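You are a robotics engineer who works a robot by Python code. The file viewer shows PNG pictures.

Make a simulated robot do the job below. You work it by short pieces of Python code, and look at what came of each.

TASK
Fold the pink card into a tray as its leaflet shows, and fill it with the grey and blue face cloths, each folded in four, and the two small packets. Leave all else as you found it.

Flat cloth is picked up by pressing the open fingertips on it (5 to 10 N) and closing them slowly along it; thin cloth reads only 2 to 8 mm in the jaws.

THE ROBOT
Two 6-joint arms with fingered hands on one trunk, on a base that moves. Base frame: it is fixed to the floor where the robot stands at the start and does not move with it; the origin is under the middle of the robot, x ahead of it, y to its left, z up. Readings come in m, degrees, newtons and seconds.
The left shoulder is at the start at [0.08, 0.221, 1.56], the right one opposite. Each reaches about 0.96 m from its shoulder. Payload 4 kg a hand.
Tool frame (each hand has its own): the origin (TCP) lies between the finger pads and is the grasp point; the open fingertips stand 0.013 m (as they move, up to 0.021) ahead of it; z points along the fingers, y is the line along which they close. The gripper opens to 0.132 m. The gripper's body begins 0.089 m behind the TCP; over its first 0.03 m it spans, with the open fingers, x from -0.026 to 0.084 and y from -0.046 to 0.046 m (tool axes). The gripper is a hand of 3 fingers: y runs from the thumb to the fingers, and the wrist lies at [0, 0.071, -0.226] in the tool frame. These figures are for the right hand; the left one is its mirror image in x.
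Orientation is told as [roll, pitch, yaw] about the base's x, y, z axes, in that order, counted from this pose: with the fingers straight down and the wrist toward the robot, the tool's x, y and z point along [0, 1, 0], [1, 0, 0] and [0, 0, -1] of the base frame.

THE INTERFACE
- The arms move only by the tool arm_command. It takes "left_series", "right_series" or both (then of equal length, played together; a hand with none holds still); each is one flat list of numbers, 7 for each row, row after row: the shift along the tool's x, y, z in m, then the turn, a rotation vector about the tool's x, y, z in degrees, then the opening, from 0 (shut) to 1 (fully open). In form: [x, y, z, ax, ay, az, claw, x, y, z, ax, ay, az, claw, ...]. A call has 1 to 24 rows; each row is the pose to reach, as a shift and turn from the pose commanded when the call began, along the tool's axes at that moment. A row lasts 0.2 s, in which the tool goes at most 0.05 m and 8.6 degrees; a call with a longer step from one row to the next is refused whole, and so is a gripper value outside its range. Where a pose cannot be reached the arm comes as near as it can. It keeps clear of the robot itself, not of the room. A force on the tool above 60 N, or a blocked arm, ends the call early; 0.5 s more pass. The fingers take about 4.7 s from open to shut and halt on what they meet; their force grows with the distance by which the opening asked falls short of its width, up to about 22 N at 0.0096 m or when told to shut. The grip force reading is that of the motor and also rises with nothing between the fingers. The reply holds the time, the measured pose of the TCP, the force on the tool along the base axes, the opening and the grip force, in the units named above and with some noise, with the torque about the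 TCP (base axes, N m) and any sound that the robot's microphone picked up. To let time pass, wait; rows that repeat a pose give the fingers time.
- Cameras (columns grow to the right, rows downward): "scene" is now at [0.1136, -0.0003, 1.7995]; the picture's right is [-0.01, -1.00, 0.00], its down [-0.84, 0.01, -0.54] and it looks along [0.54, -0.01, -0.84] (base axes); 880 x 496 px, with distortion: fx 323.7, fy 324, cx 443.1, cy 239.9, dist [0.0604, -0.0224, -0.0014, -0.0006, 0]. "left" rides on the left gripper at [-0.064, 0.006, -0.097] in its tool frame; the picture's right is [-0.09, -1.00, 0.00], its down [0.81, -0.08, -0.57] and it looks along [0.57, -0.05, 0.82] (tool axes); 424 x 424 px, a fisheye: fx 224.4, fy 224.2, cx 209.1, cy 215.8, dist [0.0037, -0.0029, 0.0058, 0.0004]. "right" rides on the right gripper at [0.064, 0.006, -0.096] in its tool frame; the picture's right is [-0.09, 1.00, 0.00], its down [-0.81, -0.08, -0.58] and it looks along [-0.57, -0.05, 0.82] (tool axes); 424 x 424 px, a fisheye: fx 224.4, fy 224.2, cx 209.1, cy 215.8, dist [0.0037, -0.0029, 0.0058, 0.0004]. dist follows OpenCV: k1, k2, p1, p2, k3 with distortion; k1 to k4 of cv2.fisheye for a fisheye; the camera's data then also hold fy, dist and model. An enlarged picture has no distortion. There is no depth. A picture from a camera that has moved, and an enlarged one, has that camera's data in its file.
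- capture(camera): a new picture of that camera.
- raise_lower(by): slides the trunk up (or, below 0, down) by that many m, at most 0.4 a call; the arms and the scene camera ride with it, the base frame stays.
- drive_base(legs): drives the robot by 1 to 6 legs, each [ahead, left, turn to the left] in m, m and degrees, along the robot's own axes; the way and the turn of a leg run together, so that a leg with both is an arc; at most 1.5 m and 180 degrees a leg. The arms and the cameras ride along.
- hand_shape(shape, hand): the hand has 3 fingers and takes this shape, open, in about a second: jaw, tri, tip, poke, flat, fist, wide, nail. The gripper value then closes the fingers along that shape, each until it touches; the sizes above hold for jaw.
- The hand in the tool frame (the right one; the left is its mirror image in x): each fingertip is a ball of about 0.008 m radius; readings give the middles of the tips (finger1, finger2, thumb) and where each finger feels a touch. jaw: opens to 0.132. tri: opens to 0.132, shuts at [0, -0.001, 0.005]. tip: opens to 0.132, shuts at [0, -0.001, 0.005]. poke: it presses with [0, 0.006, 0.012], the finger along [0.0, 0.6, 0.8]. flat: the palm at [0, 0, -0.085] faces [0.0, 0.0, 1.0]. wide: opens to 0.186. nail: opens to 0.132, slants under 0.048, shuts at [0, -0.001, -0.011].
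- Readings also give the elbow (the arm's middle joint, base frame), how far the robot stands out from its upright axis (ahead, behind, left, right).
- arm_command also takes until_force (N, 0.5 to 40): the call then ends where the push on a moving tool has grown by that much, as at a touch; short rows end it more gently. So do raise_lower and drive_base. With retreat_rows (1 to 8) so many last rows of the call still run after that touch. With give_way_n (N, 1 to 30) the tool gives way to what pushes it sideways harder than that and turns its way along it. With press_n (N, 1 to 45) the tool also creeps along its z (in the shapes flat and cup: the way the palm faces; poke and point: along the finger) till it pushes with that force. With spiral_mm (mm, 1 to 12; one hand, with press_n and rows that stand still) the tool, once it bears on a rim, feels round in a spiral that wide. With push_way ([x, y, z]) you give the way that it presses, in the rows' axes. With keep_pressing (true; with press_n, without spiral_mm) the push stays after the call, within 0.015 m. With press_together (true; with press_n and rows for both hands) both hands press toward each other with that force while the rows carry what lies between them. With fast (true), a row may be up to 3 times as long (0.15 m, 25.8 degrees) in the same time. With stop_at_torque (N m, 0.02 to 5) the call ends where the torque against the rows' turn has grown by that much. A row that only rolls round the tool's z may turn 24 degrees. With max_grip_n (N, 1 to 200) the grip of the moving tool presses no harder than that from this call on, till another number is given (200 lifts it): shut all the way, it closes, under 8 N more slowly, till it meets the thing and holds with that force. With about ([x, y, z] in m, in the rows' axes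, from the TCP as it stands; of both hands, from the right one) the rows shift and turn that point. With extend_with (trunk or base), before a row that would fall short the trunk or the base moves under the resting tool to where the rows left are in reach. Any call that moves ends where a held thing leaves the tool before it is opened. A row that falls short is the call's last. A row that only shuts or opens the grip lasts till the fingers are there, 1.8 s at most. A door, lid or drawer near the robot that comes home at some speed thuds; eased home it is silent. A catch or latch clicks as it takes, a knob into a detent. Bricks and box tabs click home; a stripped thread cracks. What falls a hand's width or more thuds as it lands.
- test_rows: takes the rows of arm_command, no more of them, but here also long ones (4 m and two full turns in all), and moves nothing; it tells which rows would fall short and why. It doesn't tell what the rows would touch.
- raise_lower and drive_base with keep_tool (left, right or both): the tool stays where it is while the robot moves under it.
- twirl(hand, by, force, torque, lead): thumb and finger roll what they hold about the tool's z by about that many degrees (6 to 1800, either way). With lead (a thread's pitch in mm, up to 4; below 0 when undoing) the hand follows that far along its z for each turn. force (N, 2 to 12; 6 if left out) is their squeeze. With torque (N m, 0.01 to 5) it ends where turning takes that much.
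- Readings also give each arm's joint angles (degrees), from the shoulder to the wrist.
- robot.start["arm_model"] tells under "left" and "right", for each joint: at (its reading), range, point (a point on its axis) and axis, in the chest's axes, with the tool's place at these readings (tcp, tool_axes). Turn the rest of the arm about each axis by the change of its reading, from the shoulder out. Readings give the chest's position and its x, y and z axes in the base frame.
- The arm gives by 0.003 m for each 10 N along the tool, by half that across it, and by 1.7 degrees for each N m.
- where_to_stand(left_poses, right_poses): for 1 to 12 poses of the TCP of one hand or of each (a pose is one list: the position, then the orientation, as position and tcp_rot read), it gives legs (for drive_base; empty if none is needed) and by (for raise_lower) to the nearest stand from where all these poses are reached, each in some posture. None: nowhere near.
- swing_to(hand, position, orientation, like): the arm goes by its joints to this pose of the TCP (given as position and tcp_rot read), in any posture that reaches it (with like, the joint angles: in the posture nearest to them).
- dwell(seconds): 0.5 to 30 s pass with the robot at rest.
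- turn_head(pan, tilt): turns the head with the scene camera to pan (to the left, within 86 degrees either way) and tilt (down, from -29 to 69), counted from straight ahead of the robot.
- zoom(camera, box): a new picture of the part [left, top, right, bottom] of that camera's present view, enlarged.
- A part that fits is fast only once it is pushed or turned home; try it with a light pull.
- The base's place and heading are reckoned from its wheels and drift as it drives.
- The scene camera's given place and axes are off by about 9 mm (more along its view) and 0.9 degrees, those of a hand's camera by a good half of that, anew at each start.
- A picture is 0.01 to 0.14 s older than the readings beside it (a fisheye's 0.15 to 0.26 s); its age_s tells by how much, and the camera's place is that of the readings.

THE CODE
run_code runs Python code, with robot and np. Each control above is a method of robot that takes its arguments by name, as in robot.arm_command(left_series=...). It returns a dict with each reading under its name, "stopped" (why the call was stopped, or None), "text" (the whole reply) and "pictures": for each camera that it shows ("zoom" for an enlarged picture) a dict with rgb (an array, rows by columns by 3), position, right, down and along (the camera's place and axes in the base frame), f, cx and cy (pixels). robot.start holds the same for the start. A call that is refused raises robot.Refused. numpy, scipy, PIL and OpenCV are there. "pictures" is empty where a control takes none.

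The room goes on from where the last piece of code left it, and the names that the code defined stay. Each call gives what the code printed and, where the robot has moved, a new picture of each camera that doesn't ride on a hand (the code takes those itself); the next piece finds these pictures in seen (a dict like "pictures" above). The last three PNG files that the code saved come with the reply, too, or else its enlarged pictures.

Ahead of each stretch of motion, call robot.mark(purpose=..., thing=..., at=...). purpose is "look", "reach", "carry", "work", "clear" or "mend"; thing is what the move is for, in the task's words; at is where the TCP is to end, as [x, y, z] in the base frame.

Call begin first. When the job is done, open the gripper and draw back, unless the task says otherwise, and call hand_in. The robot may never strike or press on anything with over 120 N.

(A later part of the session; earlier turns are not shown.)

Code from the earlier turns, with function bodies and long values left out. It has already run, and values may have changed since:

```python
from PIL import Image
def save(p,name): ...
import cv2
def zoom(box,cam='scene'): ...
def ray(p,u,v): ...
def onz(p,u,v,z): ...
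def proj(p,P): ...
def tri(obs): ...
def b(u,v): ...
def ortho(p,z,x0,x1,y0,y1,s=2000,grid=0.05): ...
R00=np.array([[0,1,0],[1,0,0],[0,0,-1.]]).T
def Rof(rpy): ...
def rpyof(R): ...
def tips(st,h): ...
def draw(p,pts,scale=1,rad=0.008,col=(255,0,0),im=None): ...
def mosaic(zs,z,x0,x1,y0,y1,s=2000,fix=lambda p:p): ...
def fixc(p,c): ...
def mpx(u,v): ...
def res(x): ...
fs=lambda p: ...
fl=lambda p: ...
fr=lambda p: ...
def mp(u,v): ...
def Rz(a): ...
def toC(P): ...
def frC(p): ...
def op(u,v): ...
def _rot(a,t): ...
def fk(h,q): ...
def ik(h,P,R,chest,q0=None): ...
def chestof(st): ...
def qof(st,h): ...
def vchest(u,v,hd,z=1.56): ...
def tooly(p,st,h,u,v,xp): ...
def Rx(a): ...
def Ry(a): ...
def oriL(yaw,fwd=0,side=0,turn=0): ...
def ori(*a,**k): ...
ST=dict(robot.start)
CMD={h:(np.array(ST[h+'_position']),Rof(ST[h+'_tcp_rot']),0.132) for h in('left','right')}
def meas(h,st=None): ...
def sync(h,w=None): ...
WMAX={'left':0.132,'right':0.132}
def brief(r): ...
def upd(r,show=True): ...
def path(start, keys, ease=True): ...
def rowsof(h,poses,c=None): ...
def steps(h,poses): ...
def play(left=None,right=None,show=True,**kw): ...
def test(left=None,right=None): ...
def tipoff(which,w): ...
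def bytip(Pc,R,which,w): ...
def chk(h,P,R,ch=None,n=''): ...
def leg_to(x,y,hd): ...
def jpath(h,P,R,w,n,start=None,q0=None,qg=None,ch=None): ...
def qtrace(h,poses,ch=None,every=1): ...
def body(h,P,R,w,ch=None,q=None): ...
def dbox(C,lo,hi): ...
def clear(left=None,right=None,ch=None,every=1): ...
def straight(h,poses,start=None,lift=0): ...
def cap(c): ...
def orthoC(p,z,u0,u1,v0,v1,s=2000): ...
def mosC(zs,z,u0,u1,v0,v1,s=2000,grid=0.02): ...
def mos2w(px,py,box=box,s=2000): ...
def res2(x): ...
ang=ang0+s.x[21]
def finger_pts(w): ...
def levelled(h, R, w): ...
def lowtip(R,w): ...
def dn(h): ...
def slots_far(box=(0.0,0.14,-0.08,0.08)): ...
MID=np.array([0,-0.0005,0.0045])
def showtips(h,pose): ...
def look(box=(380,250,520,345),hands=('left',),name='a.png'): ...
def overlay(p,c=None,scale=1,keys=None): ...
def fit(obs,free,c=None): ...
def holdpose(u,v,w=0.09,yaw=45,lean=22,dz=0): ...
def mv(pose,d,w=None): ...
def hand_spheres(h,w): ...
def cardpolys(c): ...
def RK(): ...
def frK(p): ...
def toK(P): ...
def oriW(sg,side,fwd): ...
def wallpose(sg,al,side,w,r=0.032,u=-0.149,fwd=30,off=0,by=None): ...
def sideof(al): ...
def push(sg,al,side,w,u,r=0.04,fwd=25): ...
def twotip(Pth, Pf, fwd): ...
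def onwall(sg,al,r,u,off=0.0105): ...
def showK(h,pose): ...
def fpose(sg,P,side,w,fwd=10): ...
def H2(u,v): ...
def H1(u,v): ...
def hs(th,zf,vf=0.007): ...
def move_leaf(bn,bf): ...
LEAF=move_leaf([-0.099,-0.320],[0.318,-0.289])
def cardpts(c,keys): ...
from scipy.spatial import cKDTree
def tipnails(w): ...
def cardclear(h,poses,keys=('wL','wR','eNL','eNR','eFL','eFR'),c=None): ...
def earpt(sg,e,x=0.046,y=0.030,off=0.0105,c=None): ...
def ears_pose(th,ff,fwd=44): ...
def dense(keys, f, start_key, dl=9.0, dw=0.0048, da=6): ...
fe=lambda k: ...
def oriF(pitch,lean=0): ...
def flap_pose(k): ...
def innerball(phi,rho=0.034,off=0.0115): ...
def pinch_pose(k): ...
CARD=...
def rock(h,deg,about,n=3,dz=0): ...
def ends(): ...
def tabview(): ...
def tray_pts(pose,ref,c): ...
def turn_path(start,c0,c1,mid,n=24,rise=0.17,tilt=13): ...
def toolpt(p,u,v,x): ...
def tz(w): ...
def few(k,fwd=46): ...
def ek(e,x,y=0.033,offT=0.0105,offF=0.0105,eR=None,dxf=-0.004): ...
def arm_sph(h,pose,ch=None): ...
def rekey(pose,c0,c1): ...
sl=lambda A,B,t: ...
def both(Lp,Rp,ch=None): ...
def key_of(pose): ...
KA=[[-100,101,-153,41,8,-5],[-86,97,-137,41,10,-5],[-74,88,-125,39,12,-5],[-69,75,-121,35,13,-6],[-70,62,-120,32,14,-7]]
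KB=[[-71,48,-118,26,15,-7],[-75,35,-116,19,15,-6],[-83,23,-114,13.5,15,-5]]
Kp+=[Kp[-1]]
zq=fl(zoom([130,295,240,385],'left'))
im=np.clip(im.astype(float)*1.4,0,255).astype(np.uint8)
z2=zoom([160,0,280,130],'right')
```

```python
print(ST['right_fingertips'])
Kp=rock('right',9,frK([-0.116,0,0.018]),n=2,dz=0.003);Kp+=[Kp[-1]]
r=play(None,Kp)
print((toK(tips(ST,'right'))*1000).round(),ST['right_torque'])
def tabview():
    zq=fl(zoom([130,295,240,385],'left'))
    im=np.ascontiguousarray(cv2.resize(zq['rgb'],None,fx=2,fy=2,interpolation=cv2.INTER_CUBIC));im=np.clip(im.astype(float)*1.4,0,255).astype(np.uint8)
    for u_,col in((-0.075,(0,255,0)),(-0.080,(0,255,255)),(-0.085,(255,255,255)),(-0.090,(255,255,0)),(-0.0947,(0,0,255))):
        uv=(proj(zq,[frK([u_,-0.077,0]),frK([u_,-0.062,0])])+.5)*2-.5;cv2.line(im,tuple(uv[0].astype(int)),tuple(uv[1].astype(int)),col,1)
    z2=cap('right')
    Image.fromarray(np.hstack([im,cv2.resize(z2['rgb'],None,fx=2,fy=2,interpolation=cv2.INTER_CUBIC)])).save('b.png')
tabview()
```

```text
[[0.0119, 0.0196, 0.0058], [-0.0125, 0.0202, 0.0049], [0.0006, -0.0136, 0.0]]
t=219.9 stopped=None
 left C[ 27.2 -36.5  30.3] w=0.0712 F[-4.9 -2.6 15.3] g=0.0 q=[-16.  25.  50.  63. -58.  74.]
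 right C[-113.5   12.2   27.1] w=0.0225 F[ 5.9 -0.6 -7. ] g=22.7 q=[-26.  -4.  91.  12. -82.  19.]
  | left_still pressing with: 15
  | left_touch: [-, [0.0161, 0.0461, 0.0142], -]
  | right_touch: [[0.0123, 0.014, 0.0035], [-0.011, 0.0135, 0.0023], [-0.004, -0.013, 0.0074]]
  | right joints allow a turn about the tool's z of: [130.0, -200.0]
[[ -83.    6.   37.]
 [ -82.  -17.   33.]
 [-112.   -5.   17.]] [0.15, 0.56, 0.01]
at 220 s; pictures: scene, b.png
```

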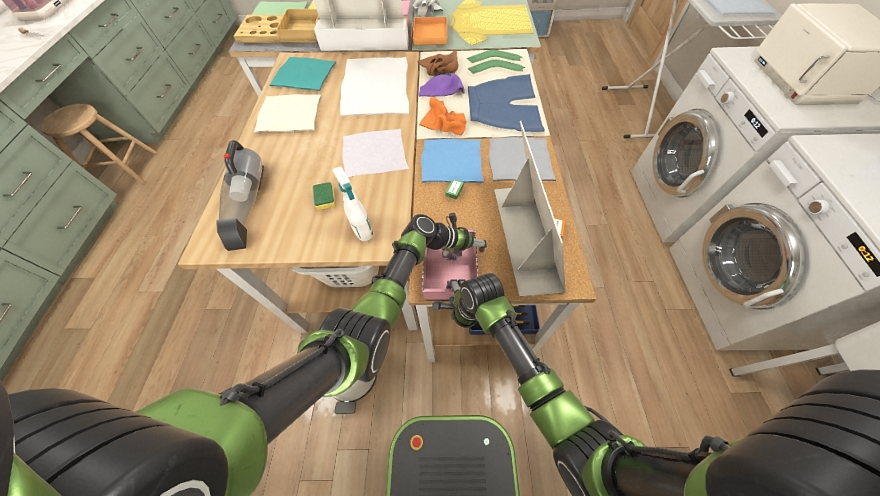

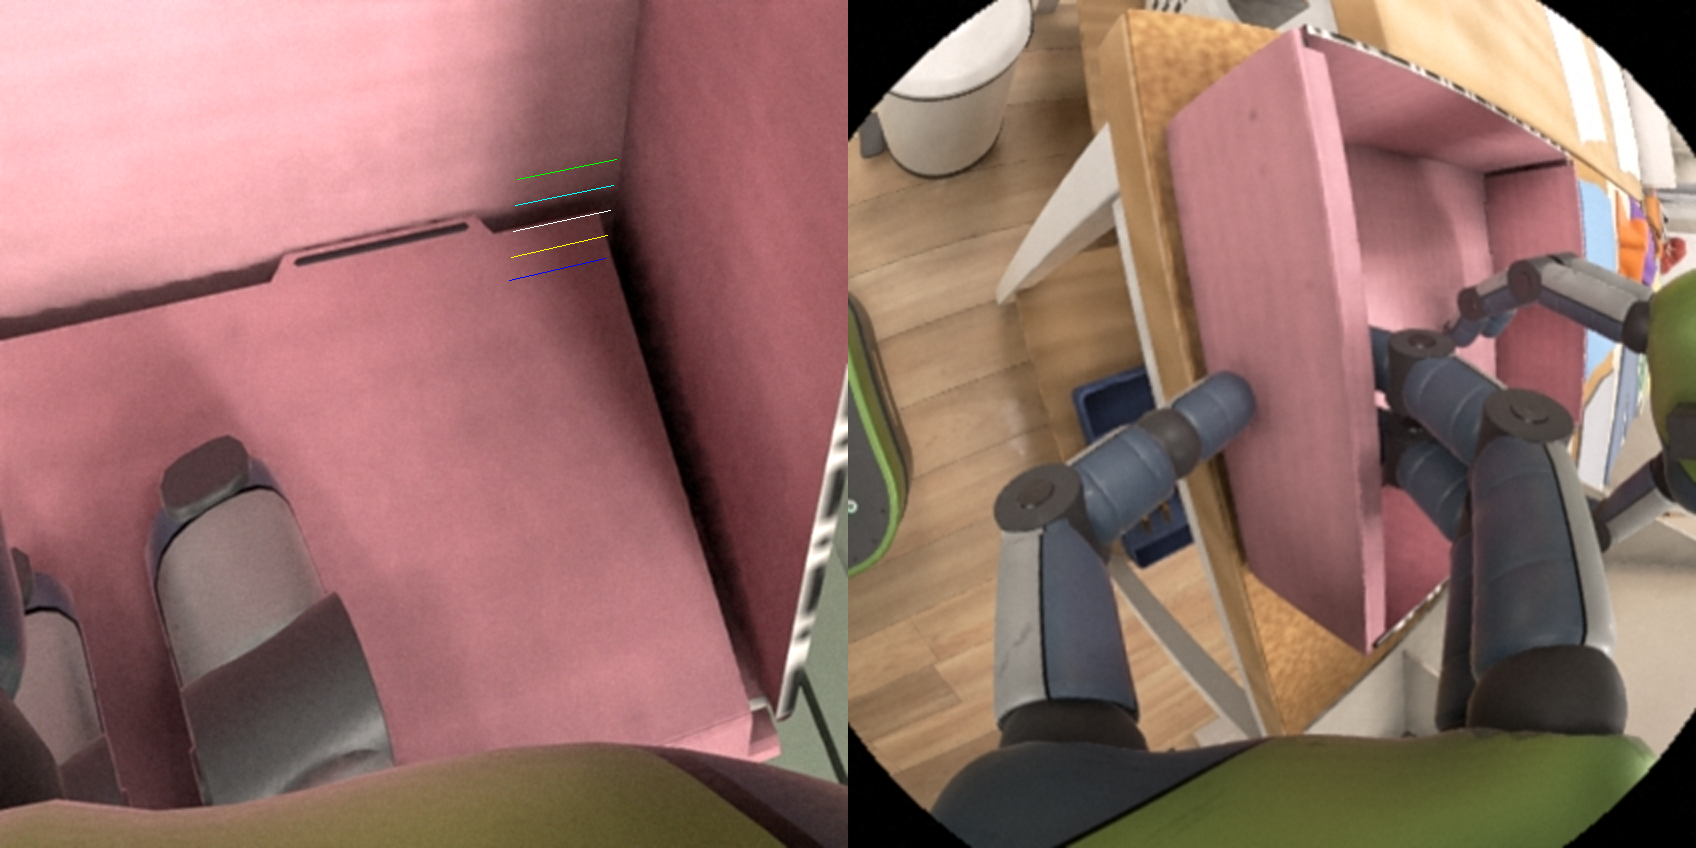

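```python
f_,t_=key_of(CMD['right']);print(f_.round(),t_.round())
Tn=toK(tips(ST,'right'))*1000
k0=[-81,37,-113,18,15,-5]
KC=[[-77,33,-116,17,15,-5],[-74,24,-116,14,14,-5],[-73,16.5,-115,10.5,13,-5]]
Kp=dense(KC,pinch_pose,k0,dl=6,dw=0.004,da=7)
end=pinch_pose([-85.5,15.5,-111.5,11.8,13,-5]);last=Kp[-1]
Ks=[(last[0]+(end[0]-last[0])*t,last[1],w) for t,w in((0.3,0.02),(0.6,0.014),(0.9,0.008),(1,0.0),(1,0.0))]
print(len(Kp),steps('right',Kp+Ks));both([CMD['left']],Kp+Ks);qtrace('right',Kp+Ks,every=3);showK('right',Kp[-1]);showK('right',Ks[-1]);test(None,Kp+Ks)
```

```text
[-93.  -4.  31.] [-107.   -3.   21.]
4 (np.float64(0.005367038722231487), np.float64(16.026300683859905))
arm-arm [30, 28, 26, 16, 17, 18, 20, 20, 20]
0 [-111.   14.   31.] [-22.   5.  85.  19. -98.  22.] 0.0 wr [-145.  -46.  257.]
3 [-107.   12.   18.] [ -19.   17.   66.   22. -110.   19.] 0.0 wr [-69. -40. 246.]
6 [-111.   12.   19.] [ -20.   17.   67.   23. -110.   19.] 0.0 wr [-73. -41. 246.]
8 [-112.   12.   19.] [ -20.   17.   67.   23. -110.   19.] 0.0 wr [-74. -41. 246.]
[array([-115.,   -4.,   12.]), array([-73.,   7.,  19.]), array([-73., -17.,  14.])] 0.0254
[array([-107.,   -5.,   13.]), array([-90.,   7.,  18.]), array([-90., -17.,  12.])] 0.0
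right [ 0.005 16.026]
every row is in reach
right fingertips at the last pose, as now bent (base frame): [[0.62, 0.431, 0.862], [0.615, 0.408, 0.858], [0.584, 0.427, 0.859]]
at 220 s; pictures: scene
```

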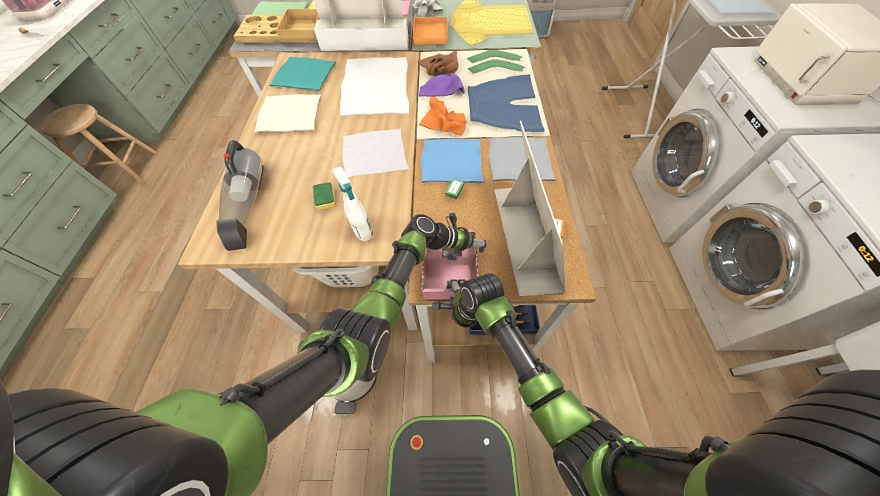

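```python
KC=[[-78,38,-114,15,15,-5],[-76,33,-116,16,15,-5],[-74,26,-116,15,14.5,-5],[-73,20,-116,12,14,-5],[-73,16.5,-115,10.5,14,-5]]
Kp=[pinch_pose(k) for k in KC]
P0,R0_,_=CMD['right'];Kp=[(P0+[0,0,-0.002],sl(R0_,Kp[0][1],0.35),0.026)]+Kp
end=pinch_pose([-85.5,15.5,-111.5,11.8,14,-5]);last=Kp[-1]
Ks=[(last[0]+(end[0]-last[0])*t,last[1],w) for t,w in((0.3,0.02),(0.6,0.014),(0.9,0.008),(1,0.0),(1,0.0))]
print(len(Kp),steps('right',Kp+Ks),[round(p[2],3) for p in Kp])
if steps('right',Kp+Ks)[1]>8.5:
    Kp=path(CMD['right'],[(*Kp[0],1)]+[(*p,2 if i in(1,2) else 1) for i,p in enumerate(Kp[1:])],ease=False);print(steps('right',Kp+Ks))
robot.mark(purpose='mend',thing='pink card',at=[float(x) for x in Ks[-1][0]])
r=play(None,Kp+Ks)
print((toK(tips(ST,'right'))*1000).round(),ST['right_torque']);tabview()
```

```text
6 (np.float64(0.005504615212045785), np.float64(9.548565126044474)) [0.026, np.float64(0.026), np.float64(0.026), np.float64(0.026), np.float64(0.027), np.float64(0.025)]
(np.float64(0.005504615212045785), np.float64(6.395460448200757))
t=222.5 stopped=None
 left C[ 27.9 -34.8  30.9] w=0.0720 F[-3.5  1.8 15.7] g=0.1 q=[-16.  25.  50.  62. -58.  74.]
 right C[-108.9   12.4   19. ] w=0.0238 F[ 3.8 -0.3  0.2] g=22.2 q=[ -19.   16.   69.   23. -110.   19.]
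  | left_still pressing with: 15
  | left_touch: [-, [0.0161, 0.0467, 0.0138], -]
  | right_touch: [[0.0116, 0.0127, 0.0059], [-0.0126, 0.0139, 0.0059], [-0.0003, -0.0099, 0.0026]]
  | right joints allow a turn about the tool's z of: [150.0, -190.0]
[[ -79.    6.   20.]
 [ -77.  -17.   14.]
 [-112.   -4.   15.]] [-0.09, -0.34, -0.07]
at 223 s; pictures: scene, b.png
```

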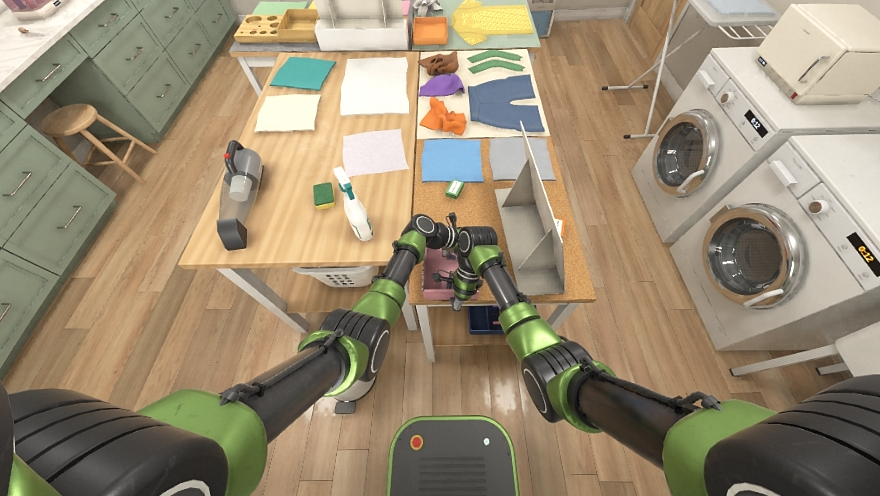

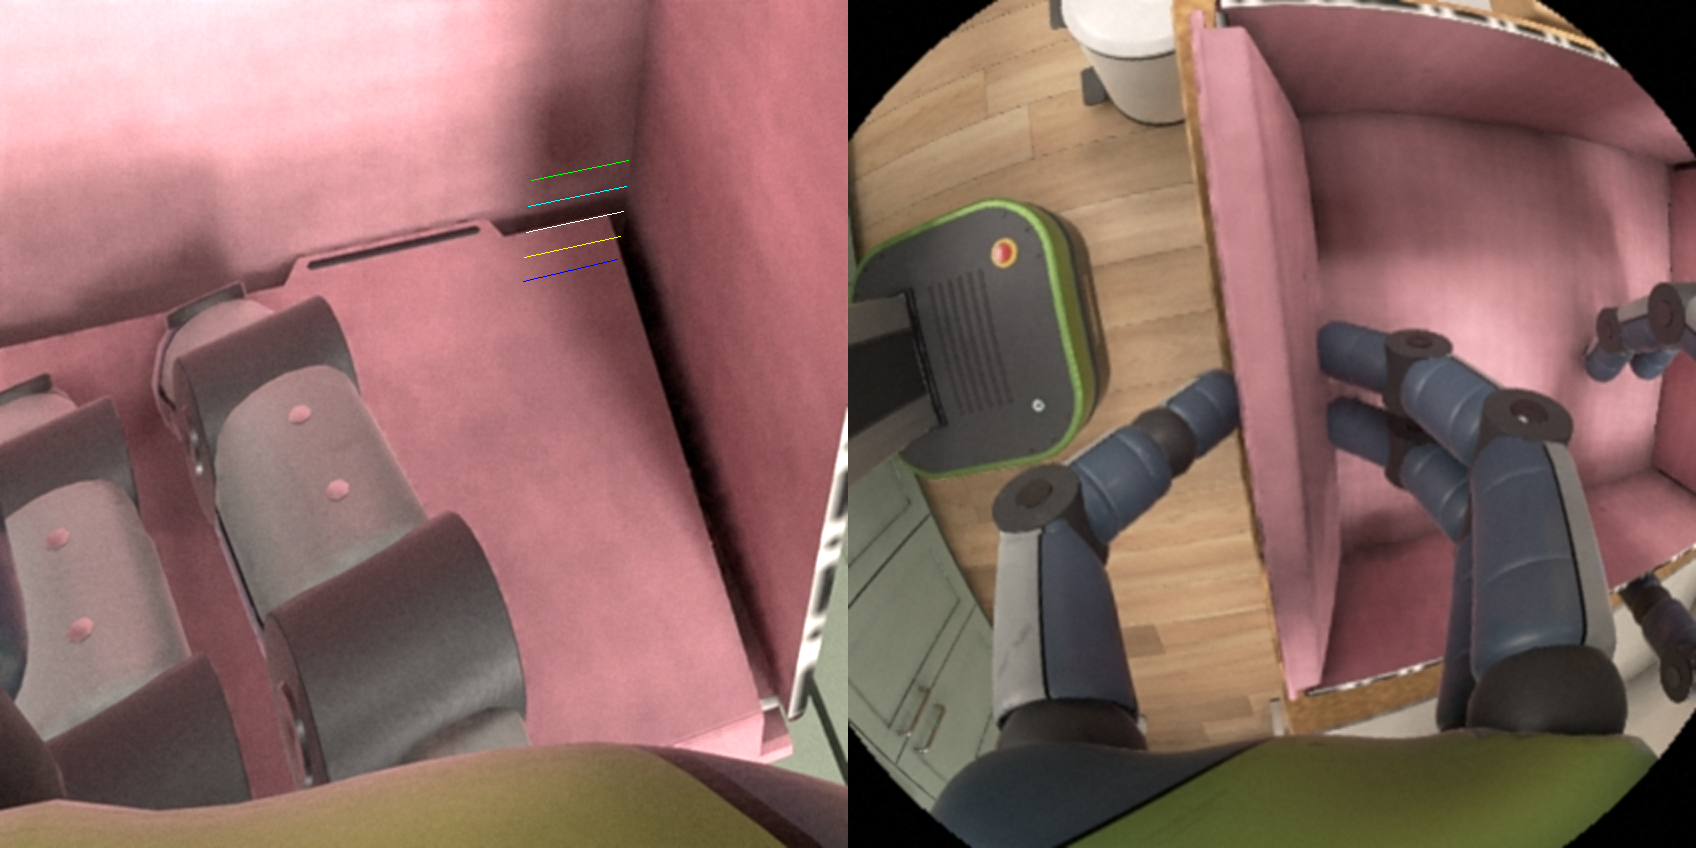

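```python
robot.mark(purpose='work',thing='pink card',at=[float(x) for x in CMD['right'][0]])
Kp=rock('right',21,frK([-0.102,0,0.015]),n=3,dz=0.001);Kp+=[Kp[-1]]
r=play(None,Kp)
print((toK(tips(ST,'right'))*1000).round(),ST['right_torque']);tabview()
```

```text
t=223.8 stopped=None
 left C[ 28.4 -34.7  30.9] w=0.0715 F[-0.7  1.7 14.9] g=0.1 q=[-16.  25.  50.  63. -58.  74.]
 right C[-114.1   11.9   18.8] w=0.0170 F[-2.7 -1.5  0.3] g=21.9 q=[-23.   3.  85.  16. -94.  18.]
  | left_still pressing with: 15
  | left_touch: [-, [0.0163, 0.0466, 0.0135], -]
  | right_touch: [[0.0124, 0.0071, 0.0023], [-0.0111, 0.005, 0.0001], [-0.0007, -0.0068, 0.0032]]
  | right joints allow a turn about the tool's z of: [140.0, -200.0]
[[ -90.    7.   24.]
 [ -90.  -17.   19.]
 [-111.   -6.   14.]] [0.07, 0.16, -0.04]
at 224 s; pictures: scene, b.png
```

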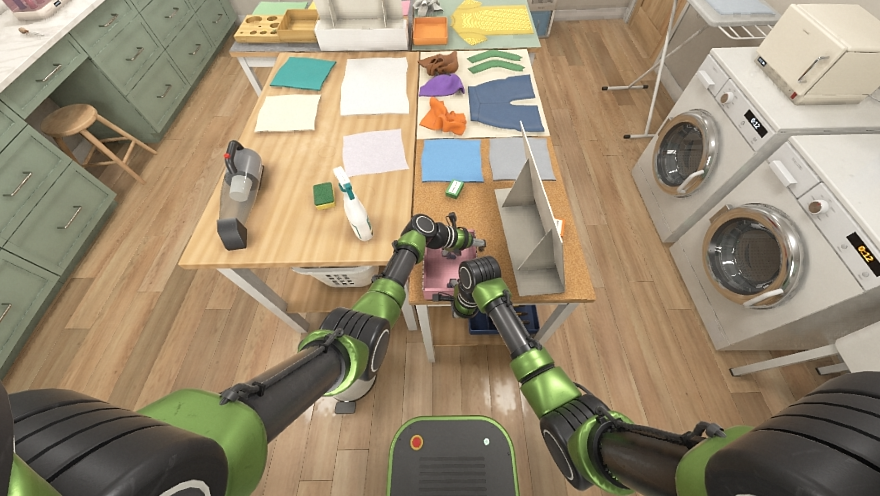

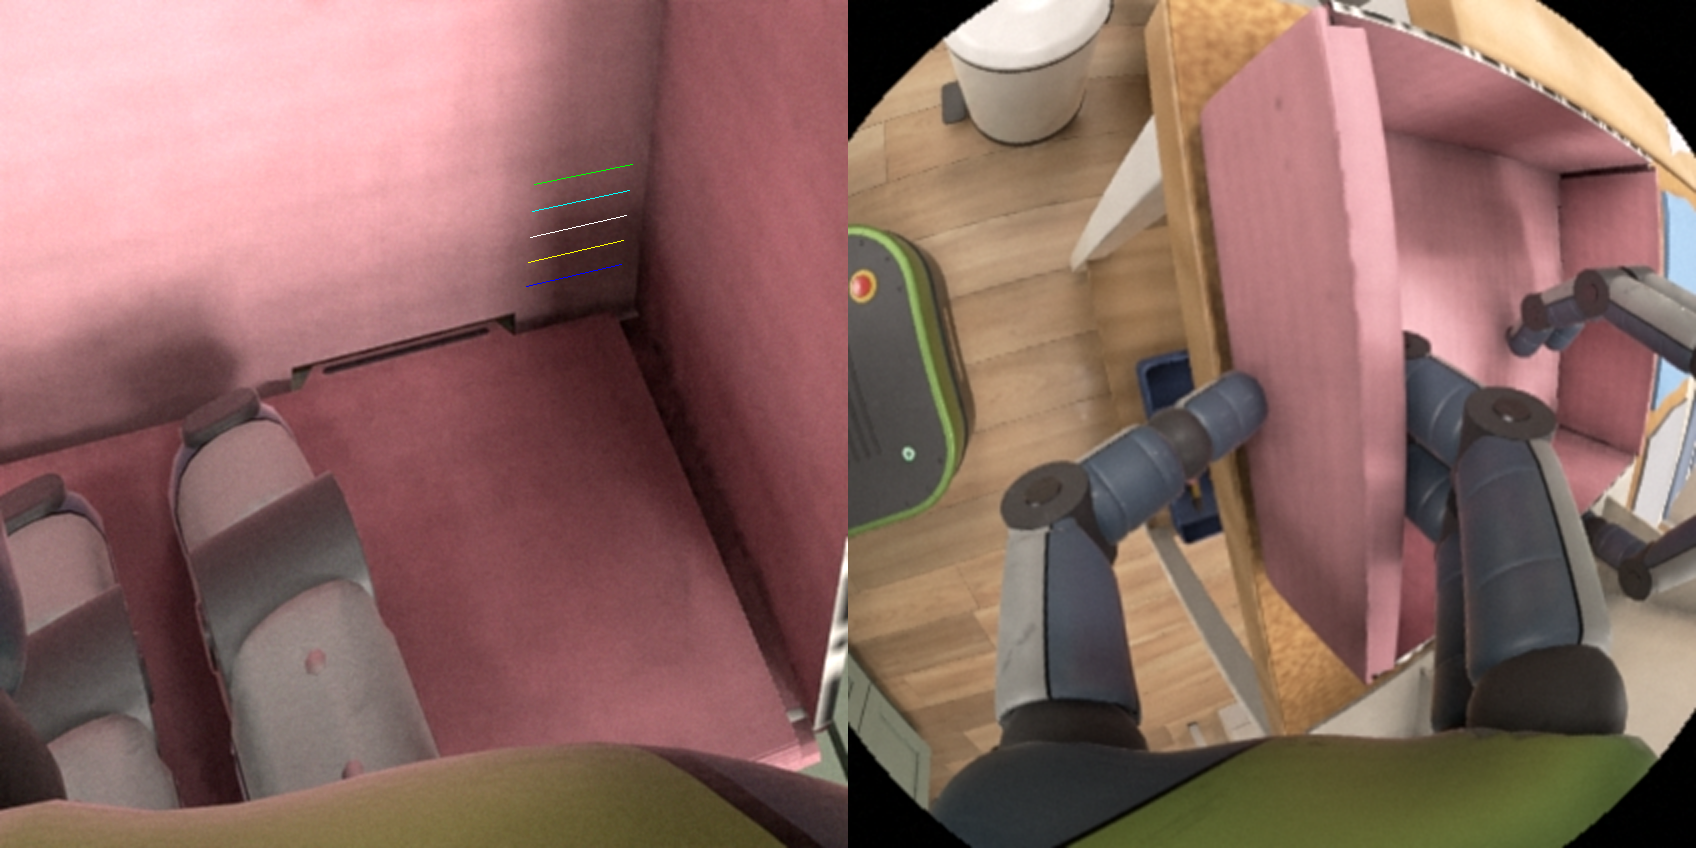

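```python
Kp=rock('right',-15,frK([-0.105,0,0.017]),n=3);Kp+=[Kp[-1]]*3
r=play(None,Kp,press_n=16,push_way=dn('right'))
print((toK(tips(ST,'right'))*1000).round(),ST['right_torque']);tabview()
```

```text
t=225.2 stopped=None
 left C[ 28.2 -34.1  30.5] w=0.0715 F[ 1.2  2.3 14.6] g=0.2 q=[-16.  26.  48.  63. -58.  73.]
 right C[-114.5   12.5   13. ] w=0.0170 F[-7.7 -1.5 19.4] g=21.9 q=[ -20.   12.   74.   21. -105.   18.]
  | left_mean force: [1.49, 1.64, 14.27]
  | left_still pressing with: 15
  | left_touch: [-, [0.016, 0.0448, 0.0138], -]
  | right_mean force: [-8.29, -0.33, 18.74]
  | right_touch: [[0.0122, 0.0057, 0.0025], [-0.0135, 0.0064, 0.0061], [0.0002, -0.0024, 0.0011]]
  | right joints allow a turn about the tool's z of: [140.0, -190.0]
  | heard: click, click
[[ -90.    8.   16.]
 [ -90.  -16.   10.]
 [-111.   -5.   12.]] [-0.1, -0.13, -0.04]
at 225 s; pictures: scene, b.png
```

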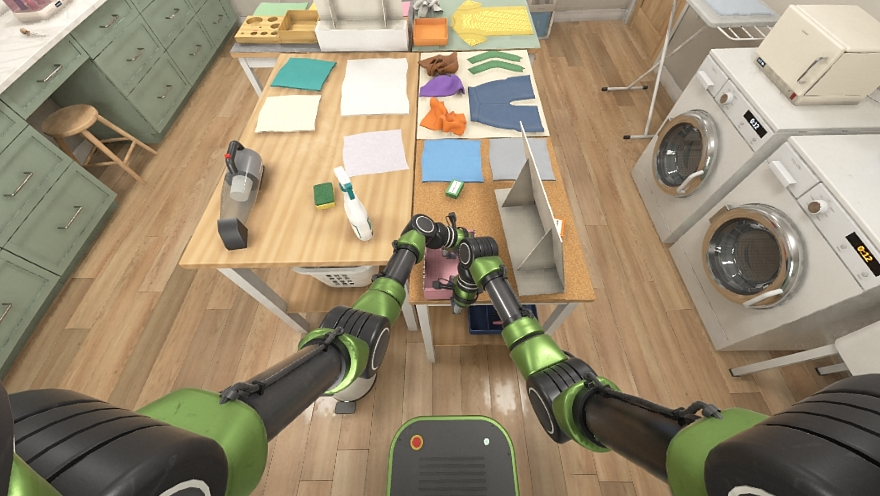

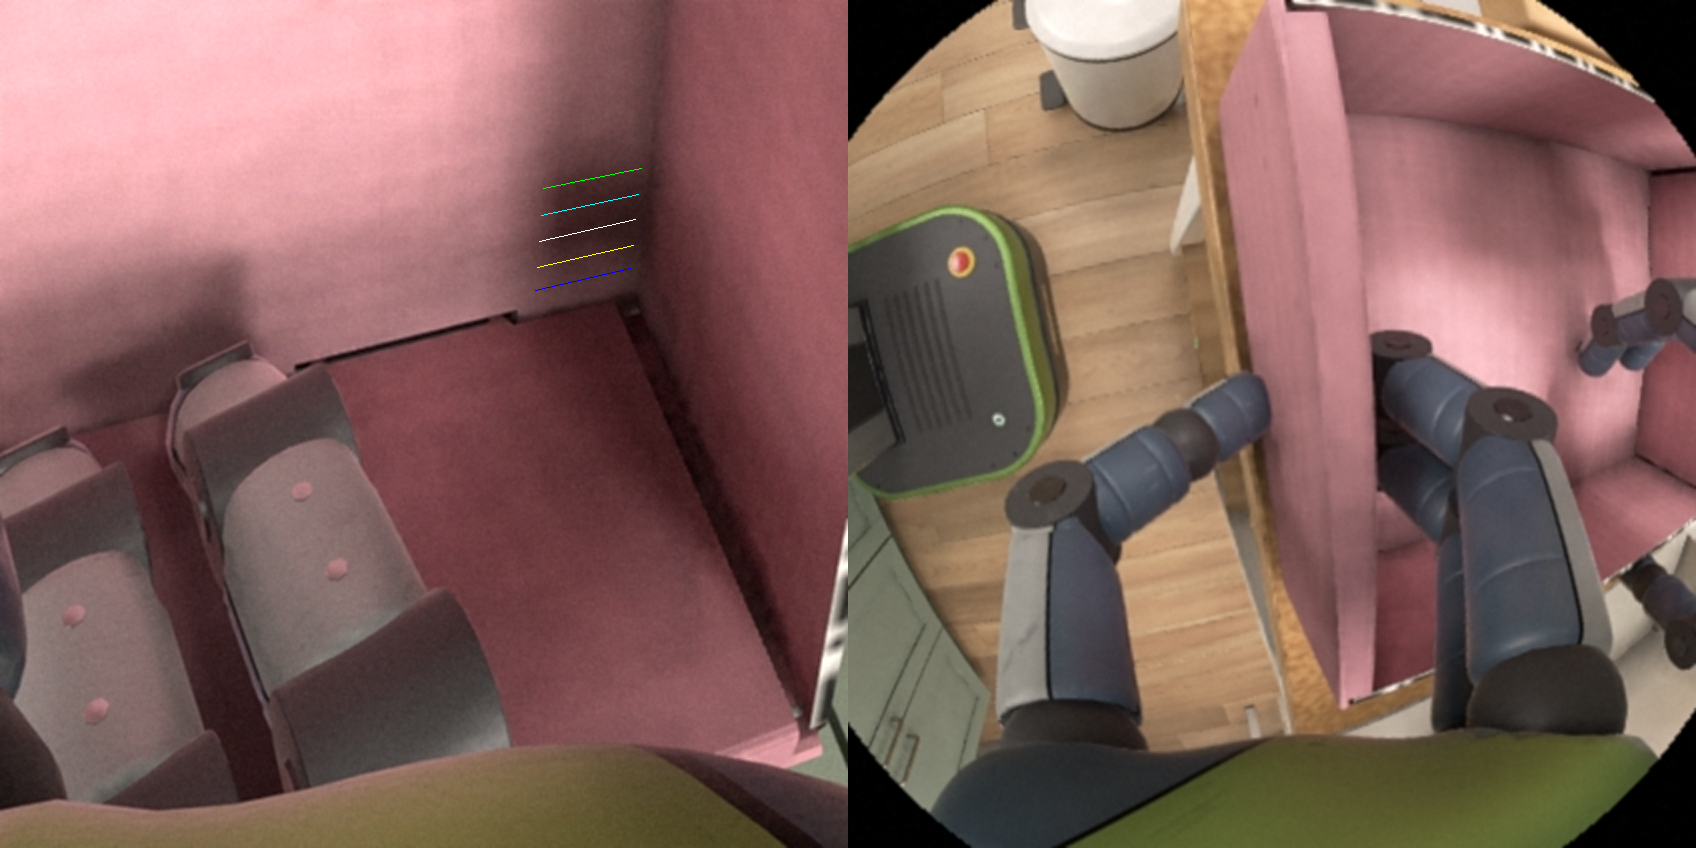

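```python
sync('right',0.0);sync('left',0.072)
s=fs(cap('scene'))
for n,(x,y) in dict(chairfoot=(733,372),chairfoot2=(820,372),washer_near=(716,349),washer_mid=(671,243),washer_far=(634,178),iron1=(625,137),iron2=(603,88),legR=(524,362)).items():
    print(n,(toC(onz(s,x,y,0.0))*1000).round())
zs=[fs(zoom(b)) for b in([405,125,485,205],[475,120,565,205])]
im=mosC(zs,0.0,0.22,0.64,-0.44,0.18,s=2400,grid=0.02);Image.fromarray(im).save('a.png')
print(LEAF.shape,LEAF[:,0].max(),np.round(LEAF[LEAF[:,0]>0.30]*1000)[::6].tolist())
```

```text
chairfoot [ -155. -1363.  -843.]
chairfoot2 [ -159. -1775.  -843.]
washer_near [  -46. -1333.  -843.]
washer_mid [  592. -1360.  -843.]
washer_far [ 1140. -1314.  -843.]
iron1 [ 1572. -1382.  -843.]
iron2 [ 2217. -1384.  -843.]
legR [-109. -360. -843.]
(1373, 3) 0.3129612649098241 [[303.0, -290.0, 0.0], [302.0, -271.0, 58.0], [300.0, -253.0, 116.0], [312.0, -277.0, 39.0], [311.0, -258.0, 96.0], [309.0, -239.0, 154.0], [308.0, -221.0, 212.0], [306.0, -202.0, 270.0]]
at 225 s; pictures: a.png
```

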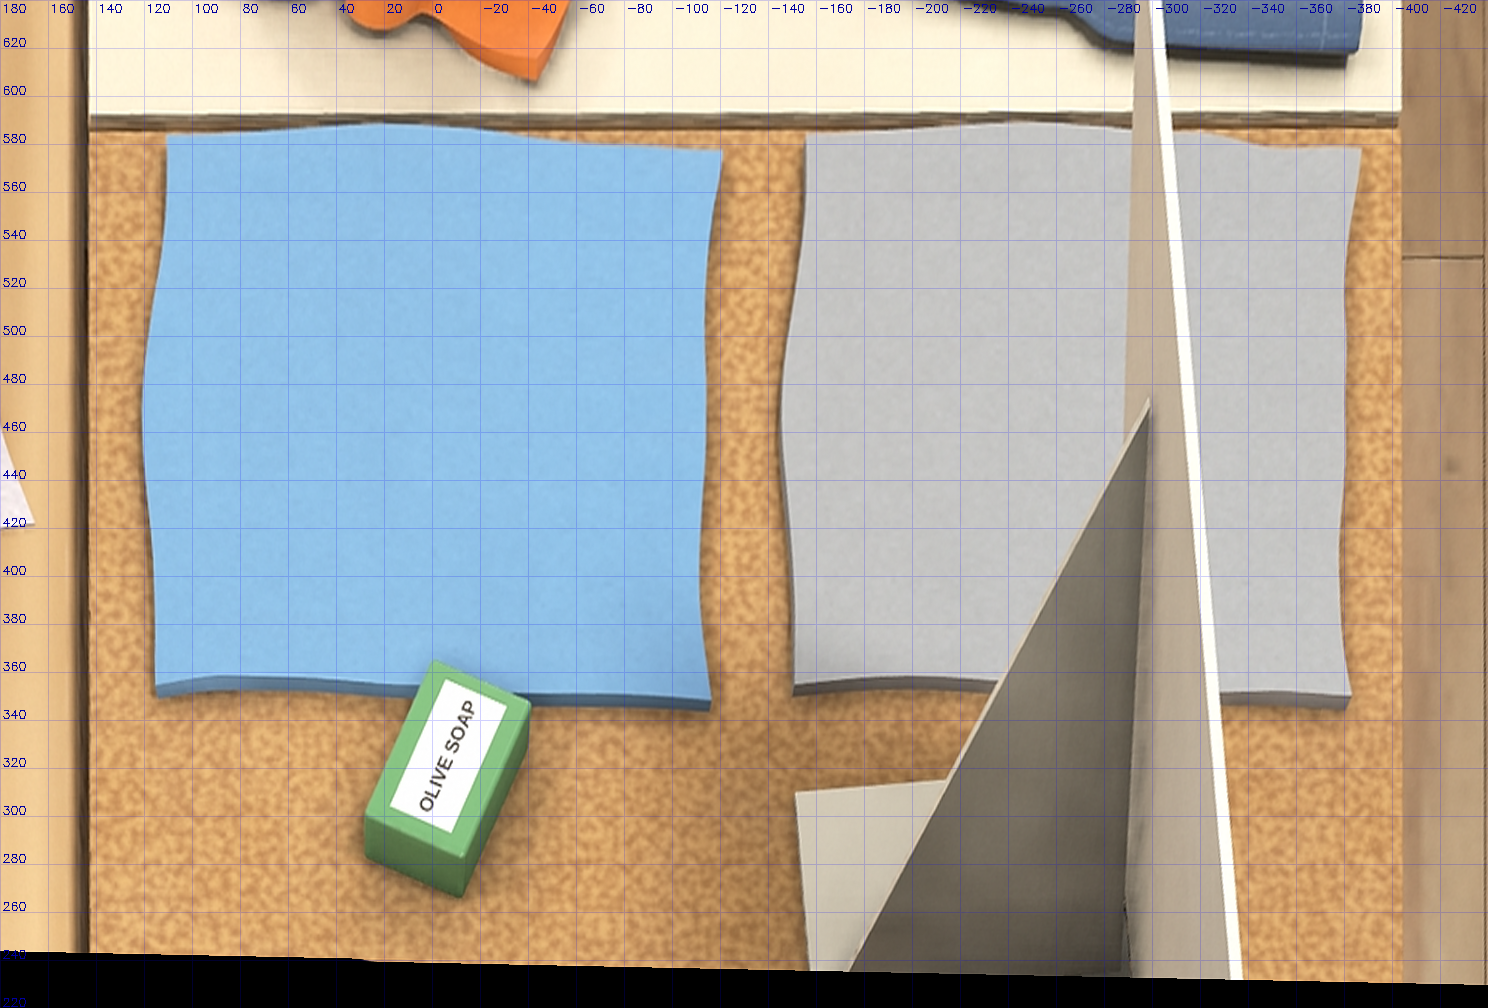

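```python
WMAX['left']=0.186
def chest_at(u,v,hd,dz=0):
    p=frC([u,v,0]);return np.array([p[0],p[1],1.5104+dz]),Rz(ang+hd)
def oriP(phi,pitch=0,pdir=90):
    # tool y at table azimuth phi; fingers pitched toward table azimuth pdir
    return Rz(ang)@Rz(pdir)@Ry(-pitch)@Rz(phi-pdir)@R00
def PP(u,v,z,phi,w,pitch=0,pdir=90):
    R=oriP(phi,pitch,pdir);return frC([u/1000,v/1000,z/1000])-R@MID,R,w
TL=cKDTree(LEAF)
def armq(h,pose,ch,q):
    B,q,e=body(h,*pose,ch,q);pts=[ch[0]+ch[1]@x for x in fk(h,q)[2]]
    return np.vstack([B,[list(pts[2]+(pts[1]-pts[2])*t)+[0.075-0.015*min(t*3,1)] for t in np.linspace(0,1,6)]]),q,e
def evalp(Lp,Rp,ch,qL=None,qR=None,show=False):
    qL=np.array([-10,30,50,0,-100,0.]) if qL is None else qL;qR=np.array([-10,30,50,0,-100,0.]) if qR is None else qR;o=[]
    for a,b_ in zip(Lp,Rp):
        A,qL,eL=armq('left',a,ch,qL);B,qR,eR=armq('right',b_,ch,qR)
        CA,CB=toC(A[:,:3]),toC(B[:,:3])
        o.append([1000*(TL.query(CA)[0]-A[:,3]).min(),1000*(TL.query(CB)[0]-B[:,3]).min(),1000*(np.linalg.norm(A[:,None,:3]-B[None,:,:3],axis=2)-A[:,None,3]-B[None,:,3]).min(),eL,eR,*qL[[2,3,4,5]],*qR[[2,3,4,5]]])
    o=np.array(o)
    if show: print('leafL leafR arms eL eR | L q3 q4 q5 q6 | R q3 q4 q5 q6');print(o.round().astype(int))
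    return o
def greyfold(phL,phR,uL=374,uR=558,bulge=15):
    Lp=[];Rp=[]
    for s_ in np.linspace(0,1,7):
        v=-163-(368-163)*s_;z=8+85*np.sin(np.pi*s_)**0.9;pt=42*s_**0.7
        Lp.append(PP(uL+bulge*np.sin(np.pi*s_),v,z,phL,0.04 if s_ in(0,1) else 0.006,pt));Rp.append(PP(uR,v-4,z,phR,0.04 if s_ in(0,1) else 0.006,pt))
    return Lp,Rp
for bu,hd in((480,90),(560,90),(620,90),(680,90),(620,100),(680,105)):
    for phL,phR in((90,90),(65,80),(55,70)):
        for dz in(0,0.07):
            bv=-407-20-(240*np.sin(np.radians(hd))+200*abs(np.cos(np.radians(hd))))
            o=evalp(*greyfold(phL,phR),chest_at(bu/1000,bv/1000,hd,dz))
            print(bu,hd,phL,phR,dz,'leaf',o[:,0].min().round(),'arms',o[:,2].min().round(),'err',o[:,3].max().round(),o[:,4].max().round(),'q5',o[:,7].min().round(),o[:,11].min().round(),'q3',o[0,5].round(),o[0,9].round())
```

```text
480 90 90 90 0 leaf -10.0 arms -7.0 err 20.0 18.0 q5 -116.0 -116.0 q3 53.0 53.0
480 90 90 90 0.07 leaf 2.0 arms -7.0 err 0.0 0.0 q5 -110.0 -109.0 q3 25.0 21.0
480 90 65 80 0 leaf 11.0 arms 14.0 err 25.0 9.0 q5 -116.0 -116.0 q3 52.0 56.0
480 90 65 80 0.07 leaf 23.0 arms 14.0 err 0.0 0.0 q5 -112.0 -107.0 q3 24.0 26.0
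480 90 55 70 0 leaf 21.0 arms 36.0 err 22.0 0.0 q5 -116.0 -115.0 q3 55.0 58.0
480 90 55 70 0.07 leaf 30.0 arms 36.0 err 0.0 0.0 q5 -111.0 -104.0 q3 26.0 31.0
560 90 90 90 0 leaf 9.0 arms -7.0 err 25.0 6.0 q5 -116.0 -116.0 q3 56.0 44.0
560 90 90 90 0.07 leaf 13.0 arms -48.0 err 0.0 143.0 q5 -111.0 -88.0 q3 34.0 12.0
560 90 65 80 0 leaf 25.0 arms 14.0 err 21.0 0.0 q5 -116.0 -114.0 q3 59.0 46.0
560 90 65 80 0.07 leaf 25.0 arms -71.0 err 0.0 150.0 q5 -110.0 -86.0 q3 36.0 12.0
560 90 55 70 0 leaf 31.0 arms 36.0 err 14.0 0.0 q5 -116.0 -110.0 q3 61.0 49.0
560 90 55 70 0.07 leaf 31.0 arms -78.0 err 0.0 158.0 q5 -109.0 -84.0 q3 38.0 12.0
620 90 90 90 0 leaf 16.0 arms -7.0 err 26.0 0.0 q5 -116.0 -115.0 q3 56.0 26.0
620 90 90 90 0.07 leaf 16.0 arms -7.0 err 0.0 27.0 q5 -111.0 -103.0 q3 34.0 12.0
620 90 65 80 0 leaf 25.0 arms 14.0 err 14.0 0.0 q5 -116.0 -111.0 q3 61.0 32.0
620 90 65 80 0.07 leaf 25.0 arms 14.0 err 0.0 23.0 q5 -108.0 -99.0 q3 38.0 12.0
620 90 55 70 0 leaf 31.0 arms 36.0 err 4.0 0.0 q5 -116.0 -106.0 q3 63.0 38.0
620 90 55 70 0.07 leaf 31.0 arms 36.0 err 0.0 19.0 q5 -106.0 -95.0 q3 41.0 12.0
680 90 90 90 0 leaf 16.0 arms -7.0 err 23.0 14.0 q5 -116.0 -111.0 q3 54.0 12.0
680 90 90 90 0.07 leaf 16.0 arms -7.0 err 0.0 44.0 q5 -111.0 -99.0 q3 30.0 12.0
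680 90 65 80 0 leaf 25.0 arms 14.0 err 4.0 9.0 q5 -116.0 -107.0 q3 61.0 12.0
680 90 65 80 0.07 leaf 25.0 arms 14.0 err 0.0 40.0 q5 -106.0 -95.0 q3 36.0 12.0
680 90 55 70 0 leaf 31.0 arms 36.0 err 0.0 4.0 q5 -114.0 -102.0 q3 63.0 12.0
680 90 55 70 0.07 leaf 31.0 arms 36.0 err 0.0 35.0 q5 -103.0 -91.0 q3 40.0 12.0
620 100 90 90 0 leaf 16.0 arms -7.0 err 16.0 0.0 q5 -116.0 -116.0 q3 27.0 37.0
620 100 90 90 0.07 leaf 10.0 arms -40.0 err 172.0 129.0 q5 -91.0 -86.0 q3 12.0 12.0
620 100 65 80 0 leaf 25.0 arms 14.0 err 6.0 0.0 q5 -116.0 -112.0 q3 33.0 40.0
620 100 65 80 0.07 leaf 25.0 arms -93.0 err 167.0 136.0 q5 -91.0 -84.0 q3 12.0 12.0
620 100 55 70 0 leaf 31.0 arms 36.0 err 0.0 0.0 q5 -115.0 -108.0 q3 36.0 44.0
620 100 55 70 0.07 leaf 31.0 arms -94.0 err 163.0 144.0 q5 -90.0 -82.0 q3 12.0 12.0
680 105 90 90 0 leaf -34.0 arms -48.0 err 185.0 139.0 q5 -101.0 -94.0 q3 12.0 12.0
680 105 90 90 0.07 leaf -5.0 arms -7.0 err 151.0 31.0 q5 -88.0 -102.0 q3 12.0 12.0
680 105 65 80 0 leaf 25.0 arms -66.0 err 196.0 0.0 q5 -99.0 -109.0 q3 12.0 26.0
680 105 65 80 0.07 leaf 25.0 arms -0.0 err 157.0 27.0 q5 -86.0 -97.0 q3 12.0 12.0
680 105 55 70 0 leaf 31.0 arms -74.0 err 193.0 0.0 q5 -98.0 -104.0 q3 12.0 34.0
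680 105 55 70 0.07 leaf 31.0 arms -16.0 err 157.0 23.0 q5 -85.0 -93.0 q3 12.0 12.0
at 225 s; pictures: none, as the robot has not moved
```

```python
sync('right',0.0);sync('left',0.072)
Lc=CMD['left'];Rc=CMD['right']
bu,bv=toC([*ST['robot x, y, heading'][:2],0])[:2];print(bu,bv,ST['robot x, y, heading'][2]-ang)
TLp=(frC([bu+0.40,bv+0.07,0.15]),oriP(-32,36,0),0.04)
TRp=(frC([bu+0.39,bv-0.22,0.15]),oriP(-18,36,0),0.04)
Lk=[(*mv(Lc,[0,-0.004,0.025])[:2],0.074,2),(*mv(Lc,[0,-0.004,0.075])[:2],0.074,3),(*mv(Lc,[-0.005,0.06,0.135])[:2],0.07,4),
    (frC([-0.08,0.17,0.17]),oriP(50,26,-25),0.06,9),(frC([-0.19,0.15,0.16]),oriP(0,34,-5),0.045,8),(*TLp,8)]
Lp=path(Lc,Lk)
Rk=[(*mv(Rc,[0.002,0,0.019]),3),(*mv(Rc,[0.045,0.003,0.024]),3),(*mv(Rc,[0.085,0.005,0.017]),3),(*mv(Rc,[0.087,0.005,0.0115]),2)]
Rp=[Rc]*7+path(Rc,Rk)
print(len(Lp),len(Rp))
Rs=Rp[-1]
R2=path(Rs,[(*mv(Rs,[0,0,0.002])[:2],0.024,2),(*mv(Rs,[0.002,0,0.012])[:2],0.04,3),(*mv(Rs,[-0.004,0,0.085])[:2],0.04,4),(frC([-0.13,-0.03,0.14]),oriP(-6,30,0),0.04,5),(frC([-0.215,-0.12,0.15]),oriP(-14,36,0),0.04,4),(*TRp,4)])
Rall=Rp+R2;Lall=Lp+[Lp[-1]]*(len(Rall)-len(Lp))
print(steps('left',Lall),steps('right',Rall),len(Rall))
both(Lall,Rall);clear(Lall,Rall,every=3);test(Lall,Rall)
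```

```text
-0.6031470529334217 0.018746517915658227 -0.04609353089595736
34 18
(np.float64(0.027367422856923583), np.float64(6.933786645507038)) (np.float64(0.03807424980874682), np.float64(4.275963953728726)) 40
arm-arm [38, 30, 25, 14, 5, 0, 7, 23, 39, 45, 42, 38, 39, 19, 25, 44, 60, 71, 79, 90, 96, 96, 99, 103, 107, 110, 111, 102, 84, 62, 38, 20, 21, 29, 42, 59, 79, 99, 121, 133]
i | L leaf table spray ikerr q5 | R leaf table spray ikerr q5 | hands
[[   0  125   11  124    0  -58  124    1  266    0 -105   38]
 [   3  135   56  126    0  -63  124    1  266    0 -105   15]
 [   6  167  112  119    0  -70  124    1  266    0 -105    8]
 [   9  218  142   99    0  -81  121   20  265    0 -108   46]
 [  12  285  149  100    0  -96  109   25  233    0 -106   39]
 [  15  345  160  100    0 -108   99   18  207    0 -101   45]
 [  18  347  153  131    0 -115   99   12  207    0 -100   80]
 [  21  323  151  187    9 -116   99   15  206    0 -101   97]
 [  24  323  160  232    5 -116  102   50  206    0 -108  108]
 [  27  325  164  253    4 -116  118  100  214    0 -116  102]
 [  30  315  163  273    7 -116  155  115  280    3 -116   39]
 [  33  284  159  289   10 -116  150  149  378    0 -113   30]
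 [  36  284  159  289   10 -116  117  168  449    0 -109   79]
 [  39  284  159  289   10 -116   86  165  486    0 -111  134]]
left [0.027 6.934]
right [0.038 4.276]
left hand would fall short: row 12, 13, 14, 15, 19, 20, 21, 22, 23, 24 (row 12: joint 5 at its end (1 is at the shoulder); short by 0.005 m and 2.0 degrees; the last pose is in reach with the trunk moved by 0.05 m; with extend_with the robot looks for a place from which the rows are in reach)
right hand would fall short: row 18, 19 (row 18: joint 5 at its end (1 is at the shoulder); short by 0.039 m and 6.0 degrees; another posture of the arm reaches the last pose; with extend_with the robot looks for a place from which the rows are in reach)
left fingertips at the last pose, as now bent (base frame): [[0.544, 0.481, 0.998], [0.559, 0.499, 1.004], [0.5, 0.548, 0.957]]
right fingertips at the last pose, as now bent (base frame): [[0.472, 0.24, 0.992], [0.46, 0.219, 0.989], [0.45, 0.239, 0.983]]
at 225 s; pictures: scene
```

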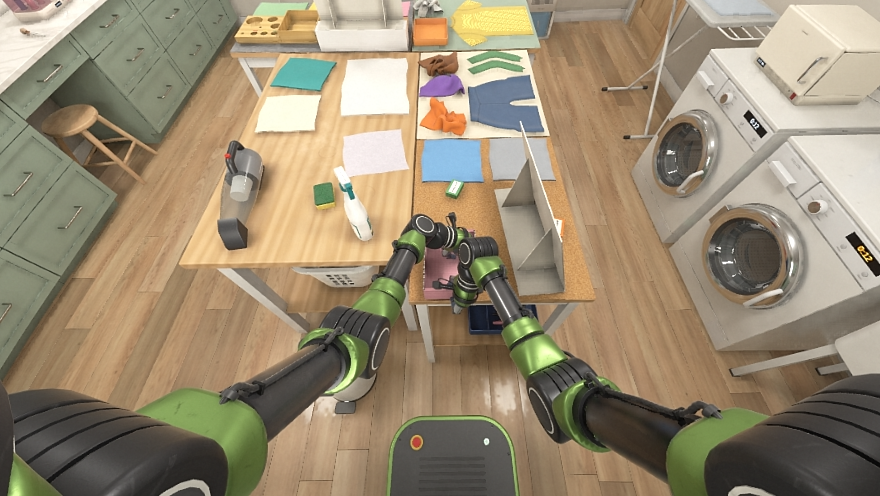

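```python
TLp=(frC([bu+0.40,bv+0.08,0.125]),oriP(-32,44,0),0.04)
TRp=(frC([bu+0.39,bv-0.22,0.125]),oriP(-18,42,0),0.04)
Lk=[(*mv(Lc,[0,-0.003,0.022])[:2],0.074,2),(*mv(Lc,[0.008,0.0,0.048])[:2],0.074,2),(*mv(Lc,[0.012,0.045,0.085])[:2],0.07,3),(*mv(Lc,[0.008,0.11,0.115])[:2],0.066,3),
    (frC([-0.06,0.20,0.145]),oriP(50,32,-25),0.056,8),(frC([-0.18,0.19,0.13]),oriP(0,44,-5),0.045,8),(frC([-0.2,0.16,0.125]),oriP(-22,44,0),0.04,6),(*TLp,8)]
Lp=path(Lc,Lk)
Rp=[Rc]*9+path(Rc,Rk);Rs=Rp[-1]
R2=path(Rs,[(*mv(Rs,[0,0,0.002])[:2],0.024,2),(*mv(Rs,[0.002,0,0.012])[:2],0.04,3),(mv(Rs,[0,0,0.088])[0],Rz(ang)@Ry(-5)@Rz(-ang)@Rs[1],0.04,4),(frC([-0.12,-0.03,0.115]),Rz(ang)@Rx(8)@Rz(-ang)@oriP(-6,36,0),0.04,5),(frC([-0.205,-0.12,0.12]),oriP(-14,42,0),0.04,4),(*TRp,4)])
Rall=Rp+R2;Lall=Lp+[Lp[-1]]*(len(Rall)-len(Lp))
print(steps('left',Lall),steps('right',Rall),len(Rall))
both(Lall,Rall);clear(Lall,Rall,every=3);test(Lall,Rall)
CARD.update(eNL=90,eNR=90,oN=90,sN=90,iN=90)
cardclear('left',Lp[:14],('wL','wR','oF','iF','oN'));c_=dict(CARD,u=CARD['u']+0.087,v=CARD['v']+0.005);cardclear('right',R2,('wL','wR','oF','iF','oN','iN'),c_);
```

```text
(np.float64(0.026729470302625673), np.float64(7.228667200373684)) (np.float64(0.03716884811891633), np.float64(3.861502405890555)) 42
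arm-arm [38, 32, 28, 25, 23, 27, 37, 51, 69, 84, 89, 95, 94, 71, 59, 62, 75, 88, 96, 106, 118, 122, 123, 126, 130, 133, 134, 136, 136, 126, 110, 93, 78, 69, 72, 73, 75, 83, 95, 111, 132, 144]
i | L leaf table spray ikerr q5 | R leaf table spray ikerr q5 | hands
[[   0  125   11  123    0  -58  124    1  266    0 -105   38]
 [   3  138   48  119    0  -62  124    1  266    0 -105   26]
 [   6  187   87   86    0  -70  124    1  266    0 -105   38]
 [   9  253  120   60    0  -80  123    6  266    0 -105   84]
 [  12  312  125   64    0  -92  120   22  259    0 -108   95]
 [  15  363  133   71    0 -104  104   24  221    0 -105   62]
 [  18  385  132  107    0 -109   99   15  207    0 -100   97]
 [  21  365  124  163    0 -109   99   12  207    0 -100  123]
 [  24  367  132  213    0 -101   99   19  206    0 -102  131]
 [  27  371  138  234    0  -99  108   80  210    0 -111  136]
 [  30  364  137  249    0 -101  123   92  236    0 -109  111]
 [  33  345  137  261    0 -103  132   92  313    0 -102   70]
 [  36  323  137  274    0 -105  143  129  413    0  -97   75]
 [  39  302  136  285    0 -107  110  144  470    0  -96  111]
 [  41  302  136  285    0 -107   93  144  492    0  -98  145]]
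left [0.027 7.229]
right [0.037 3.862]
every row is in reach
left fingertips at the last pose, as now bent (base frame): [[0.543, 0.491, 0.977], [0.557, 0.509, 0.984], [0.505, 0.557, 0.929]]
right fingertips at the last pose, as now bent (base frame): [[0.471, 0.24, 0.969], [0.46, 0.219, 0.965], [0.45, 0.239, 0.957]]
left card clearance [5, 8, 11, 20, 22, 26, 34, 45, 47, 56, 64, 79, 78, 76]
right card clearance [-4, 2, 7, 10, 14, 14, 14, 24, 34, 37, 47, 51, 65, 83, 105, 129, 154, 170, 184, 198, 210, 217]
at 225 s; pictures: scene
```

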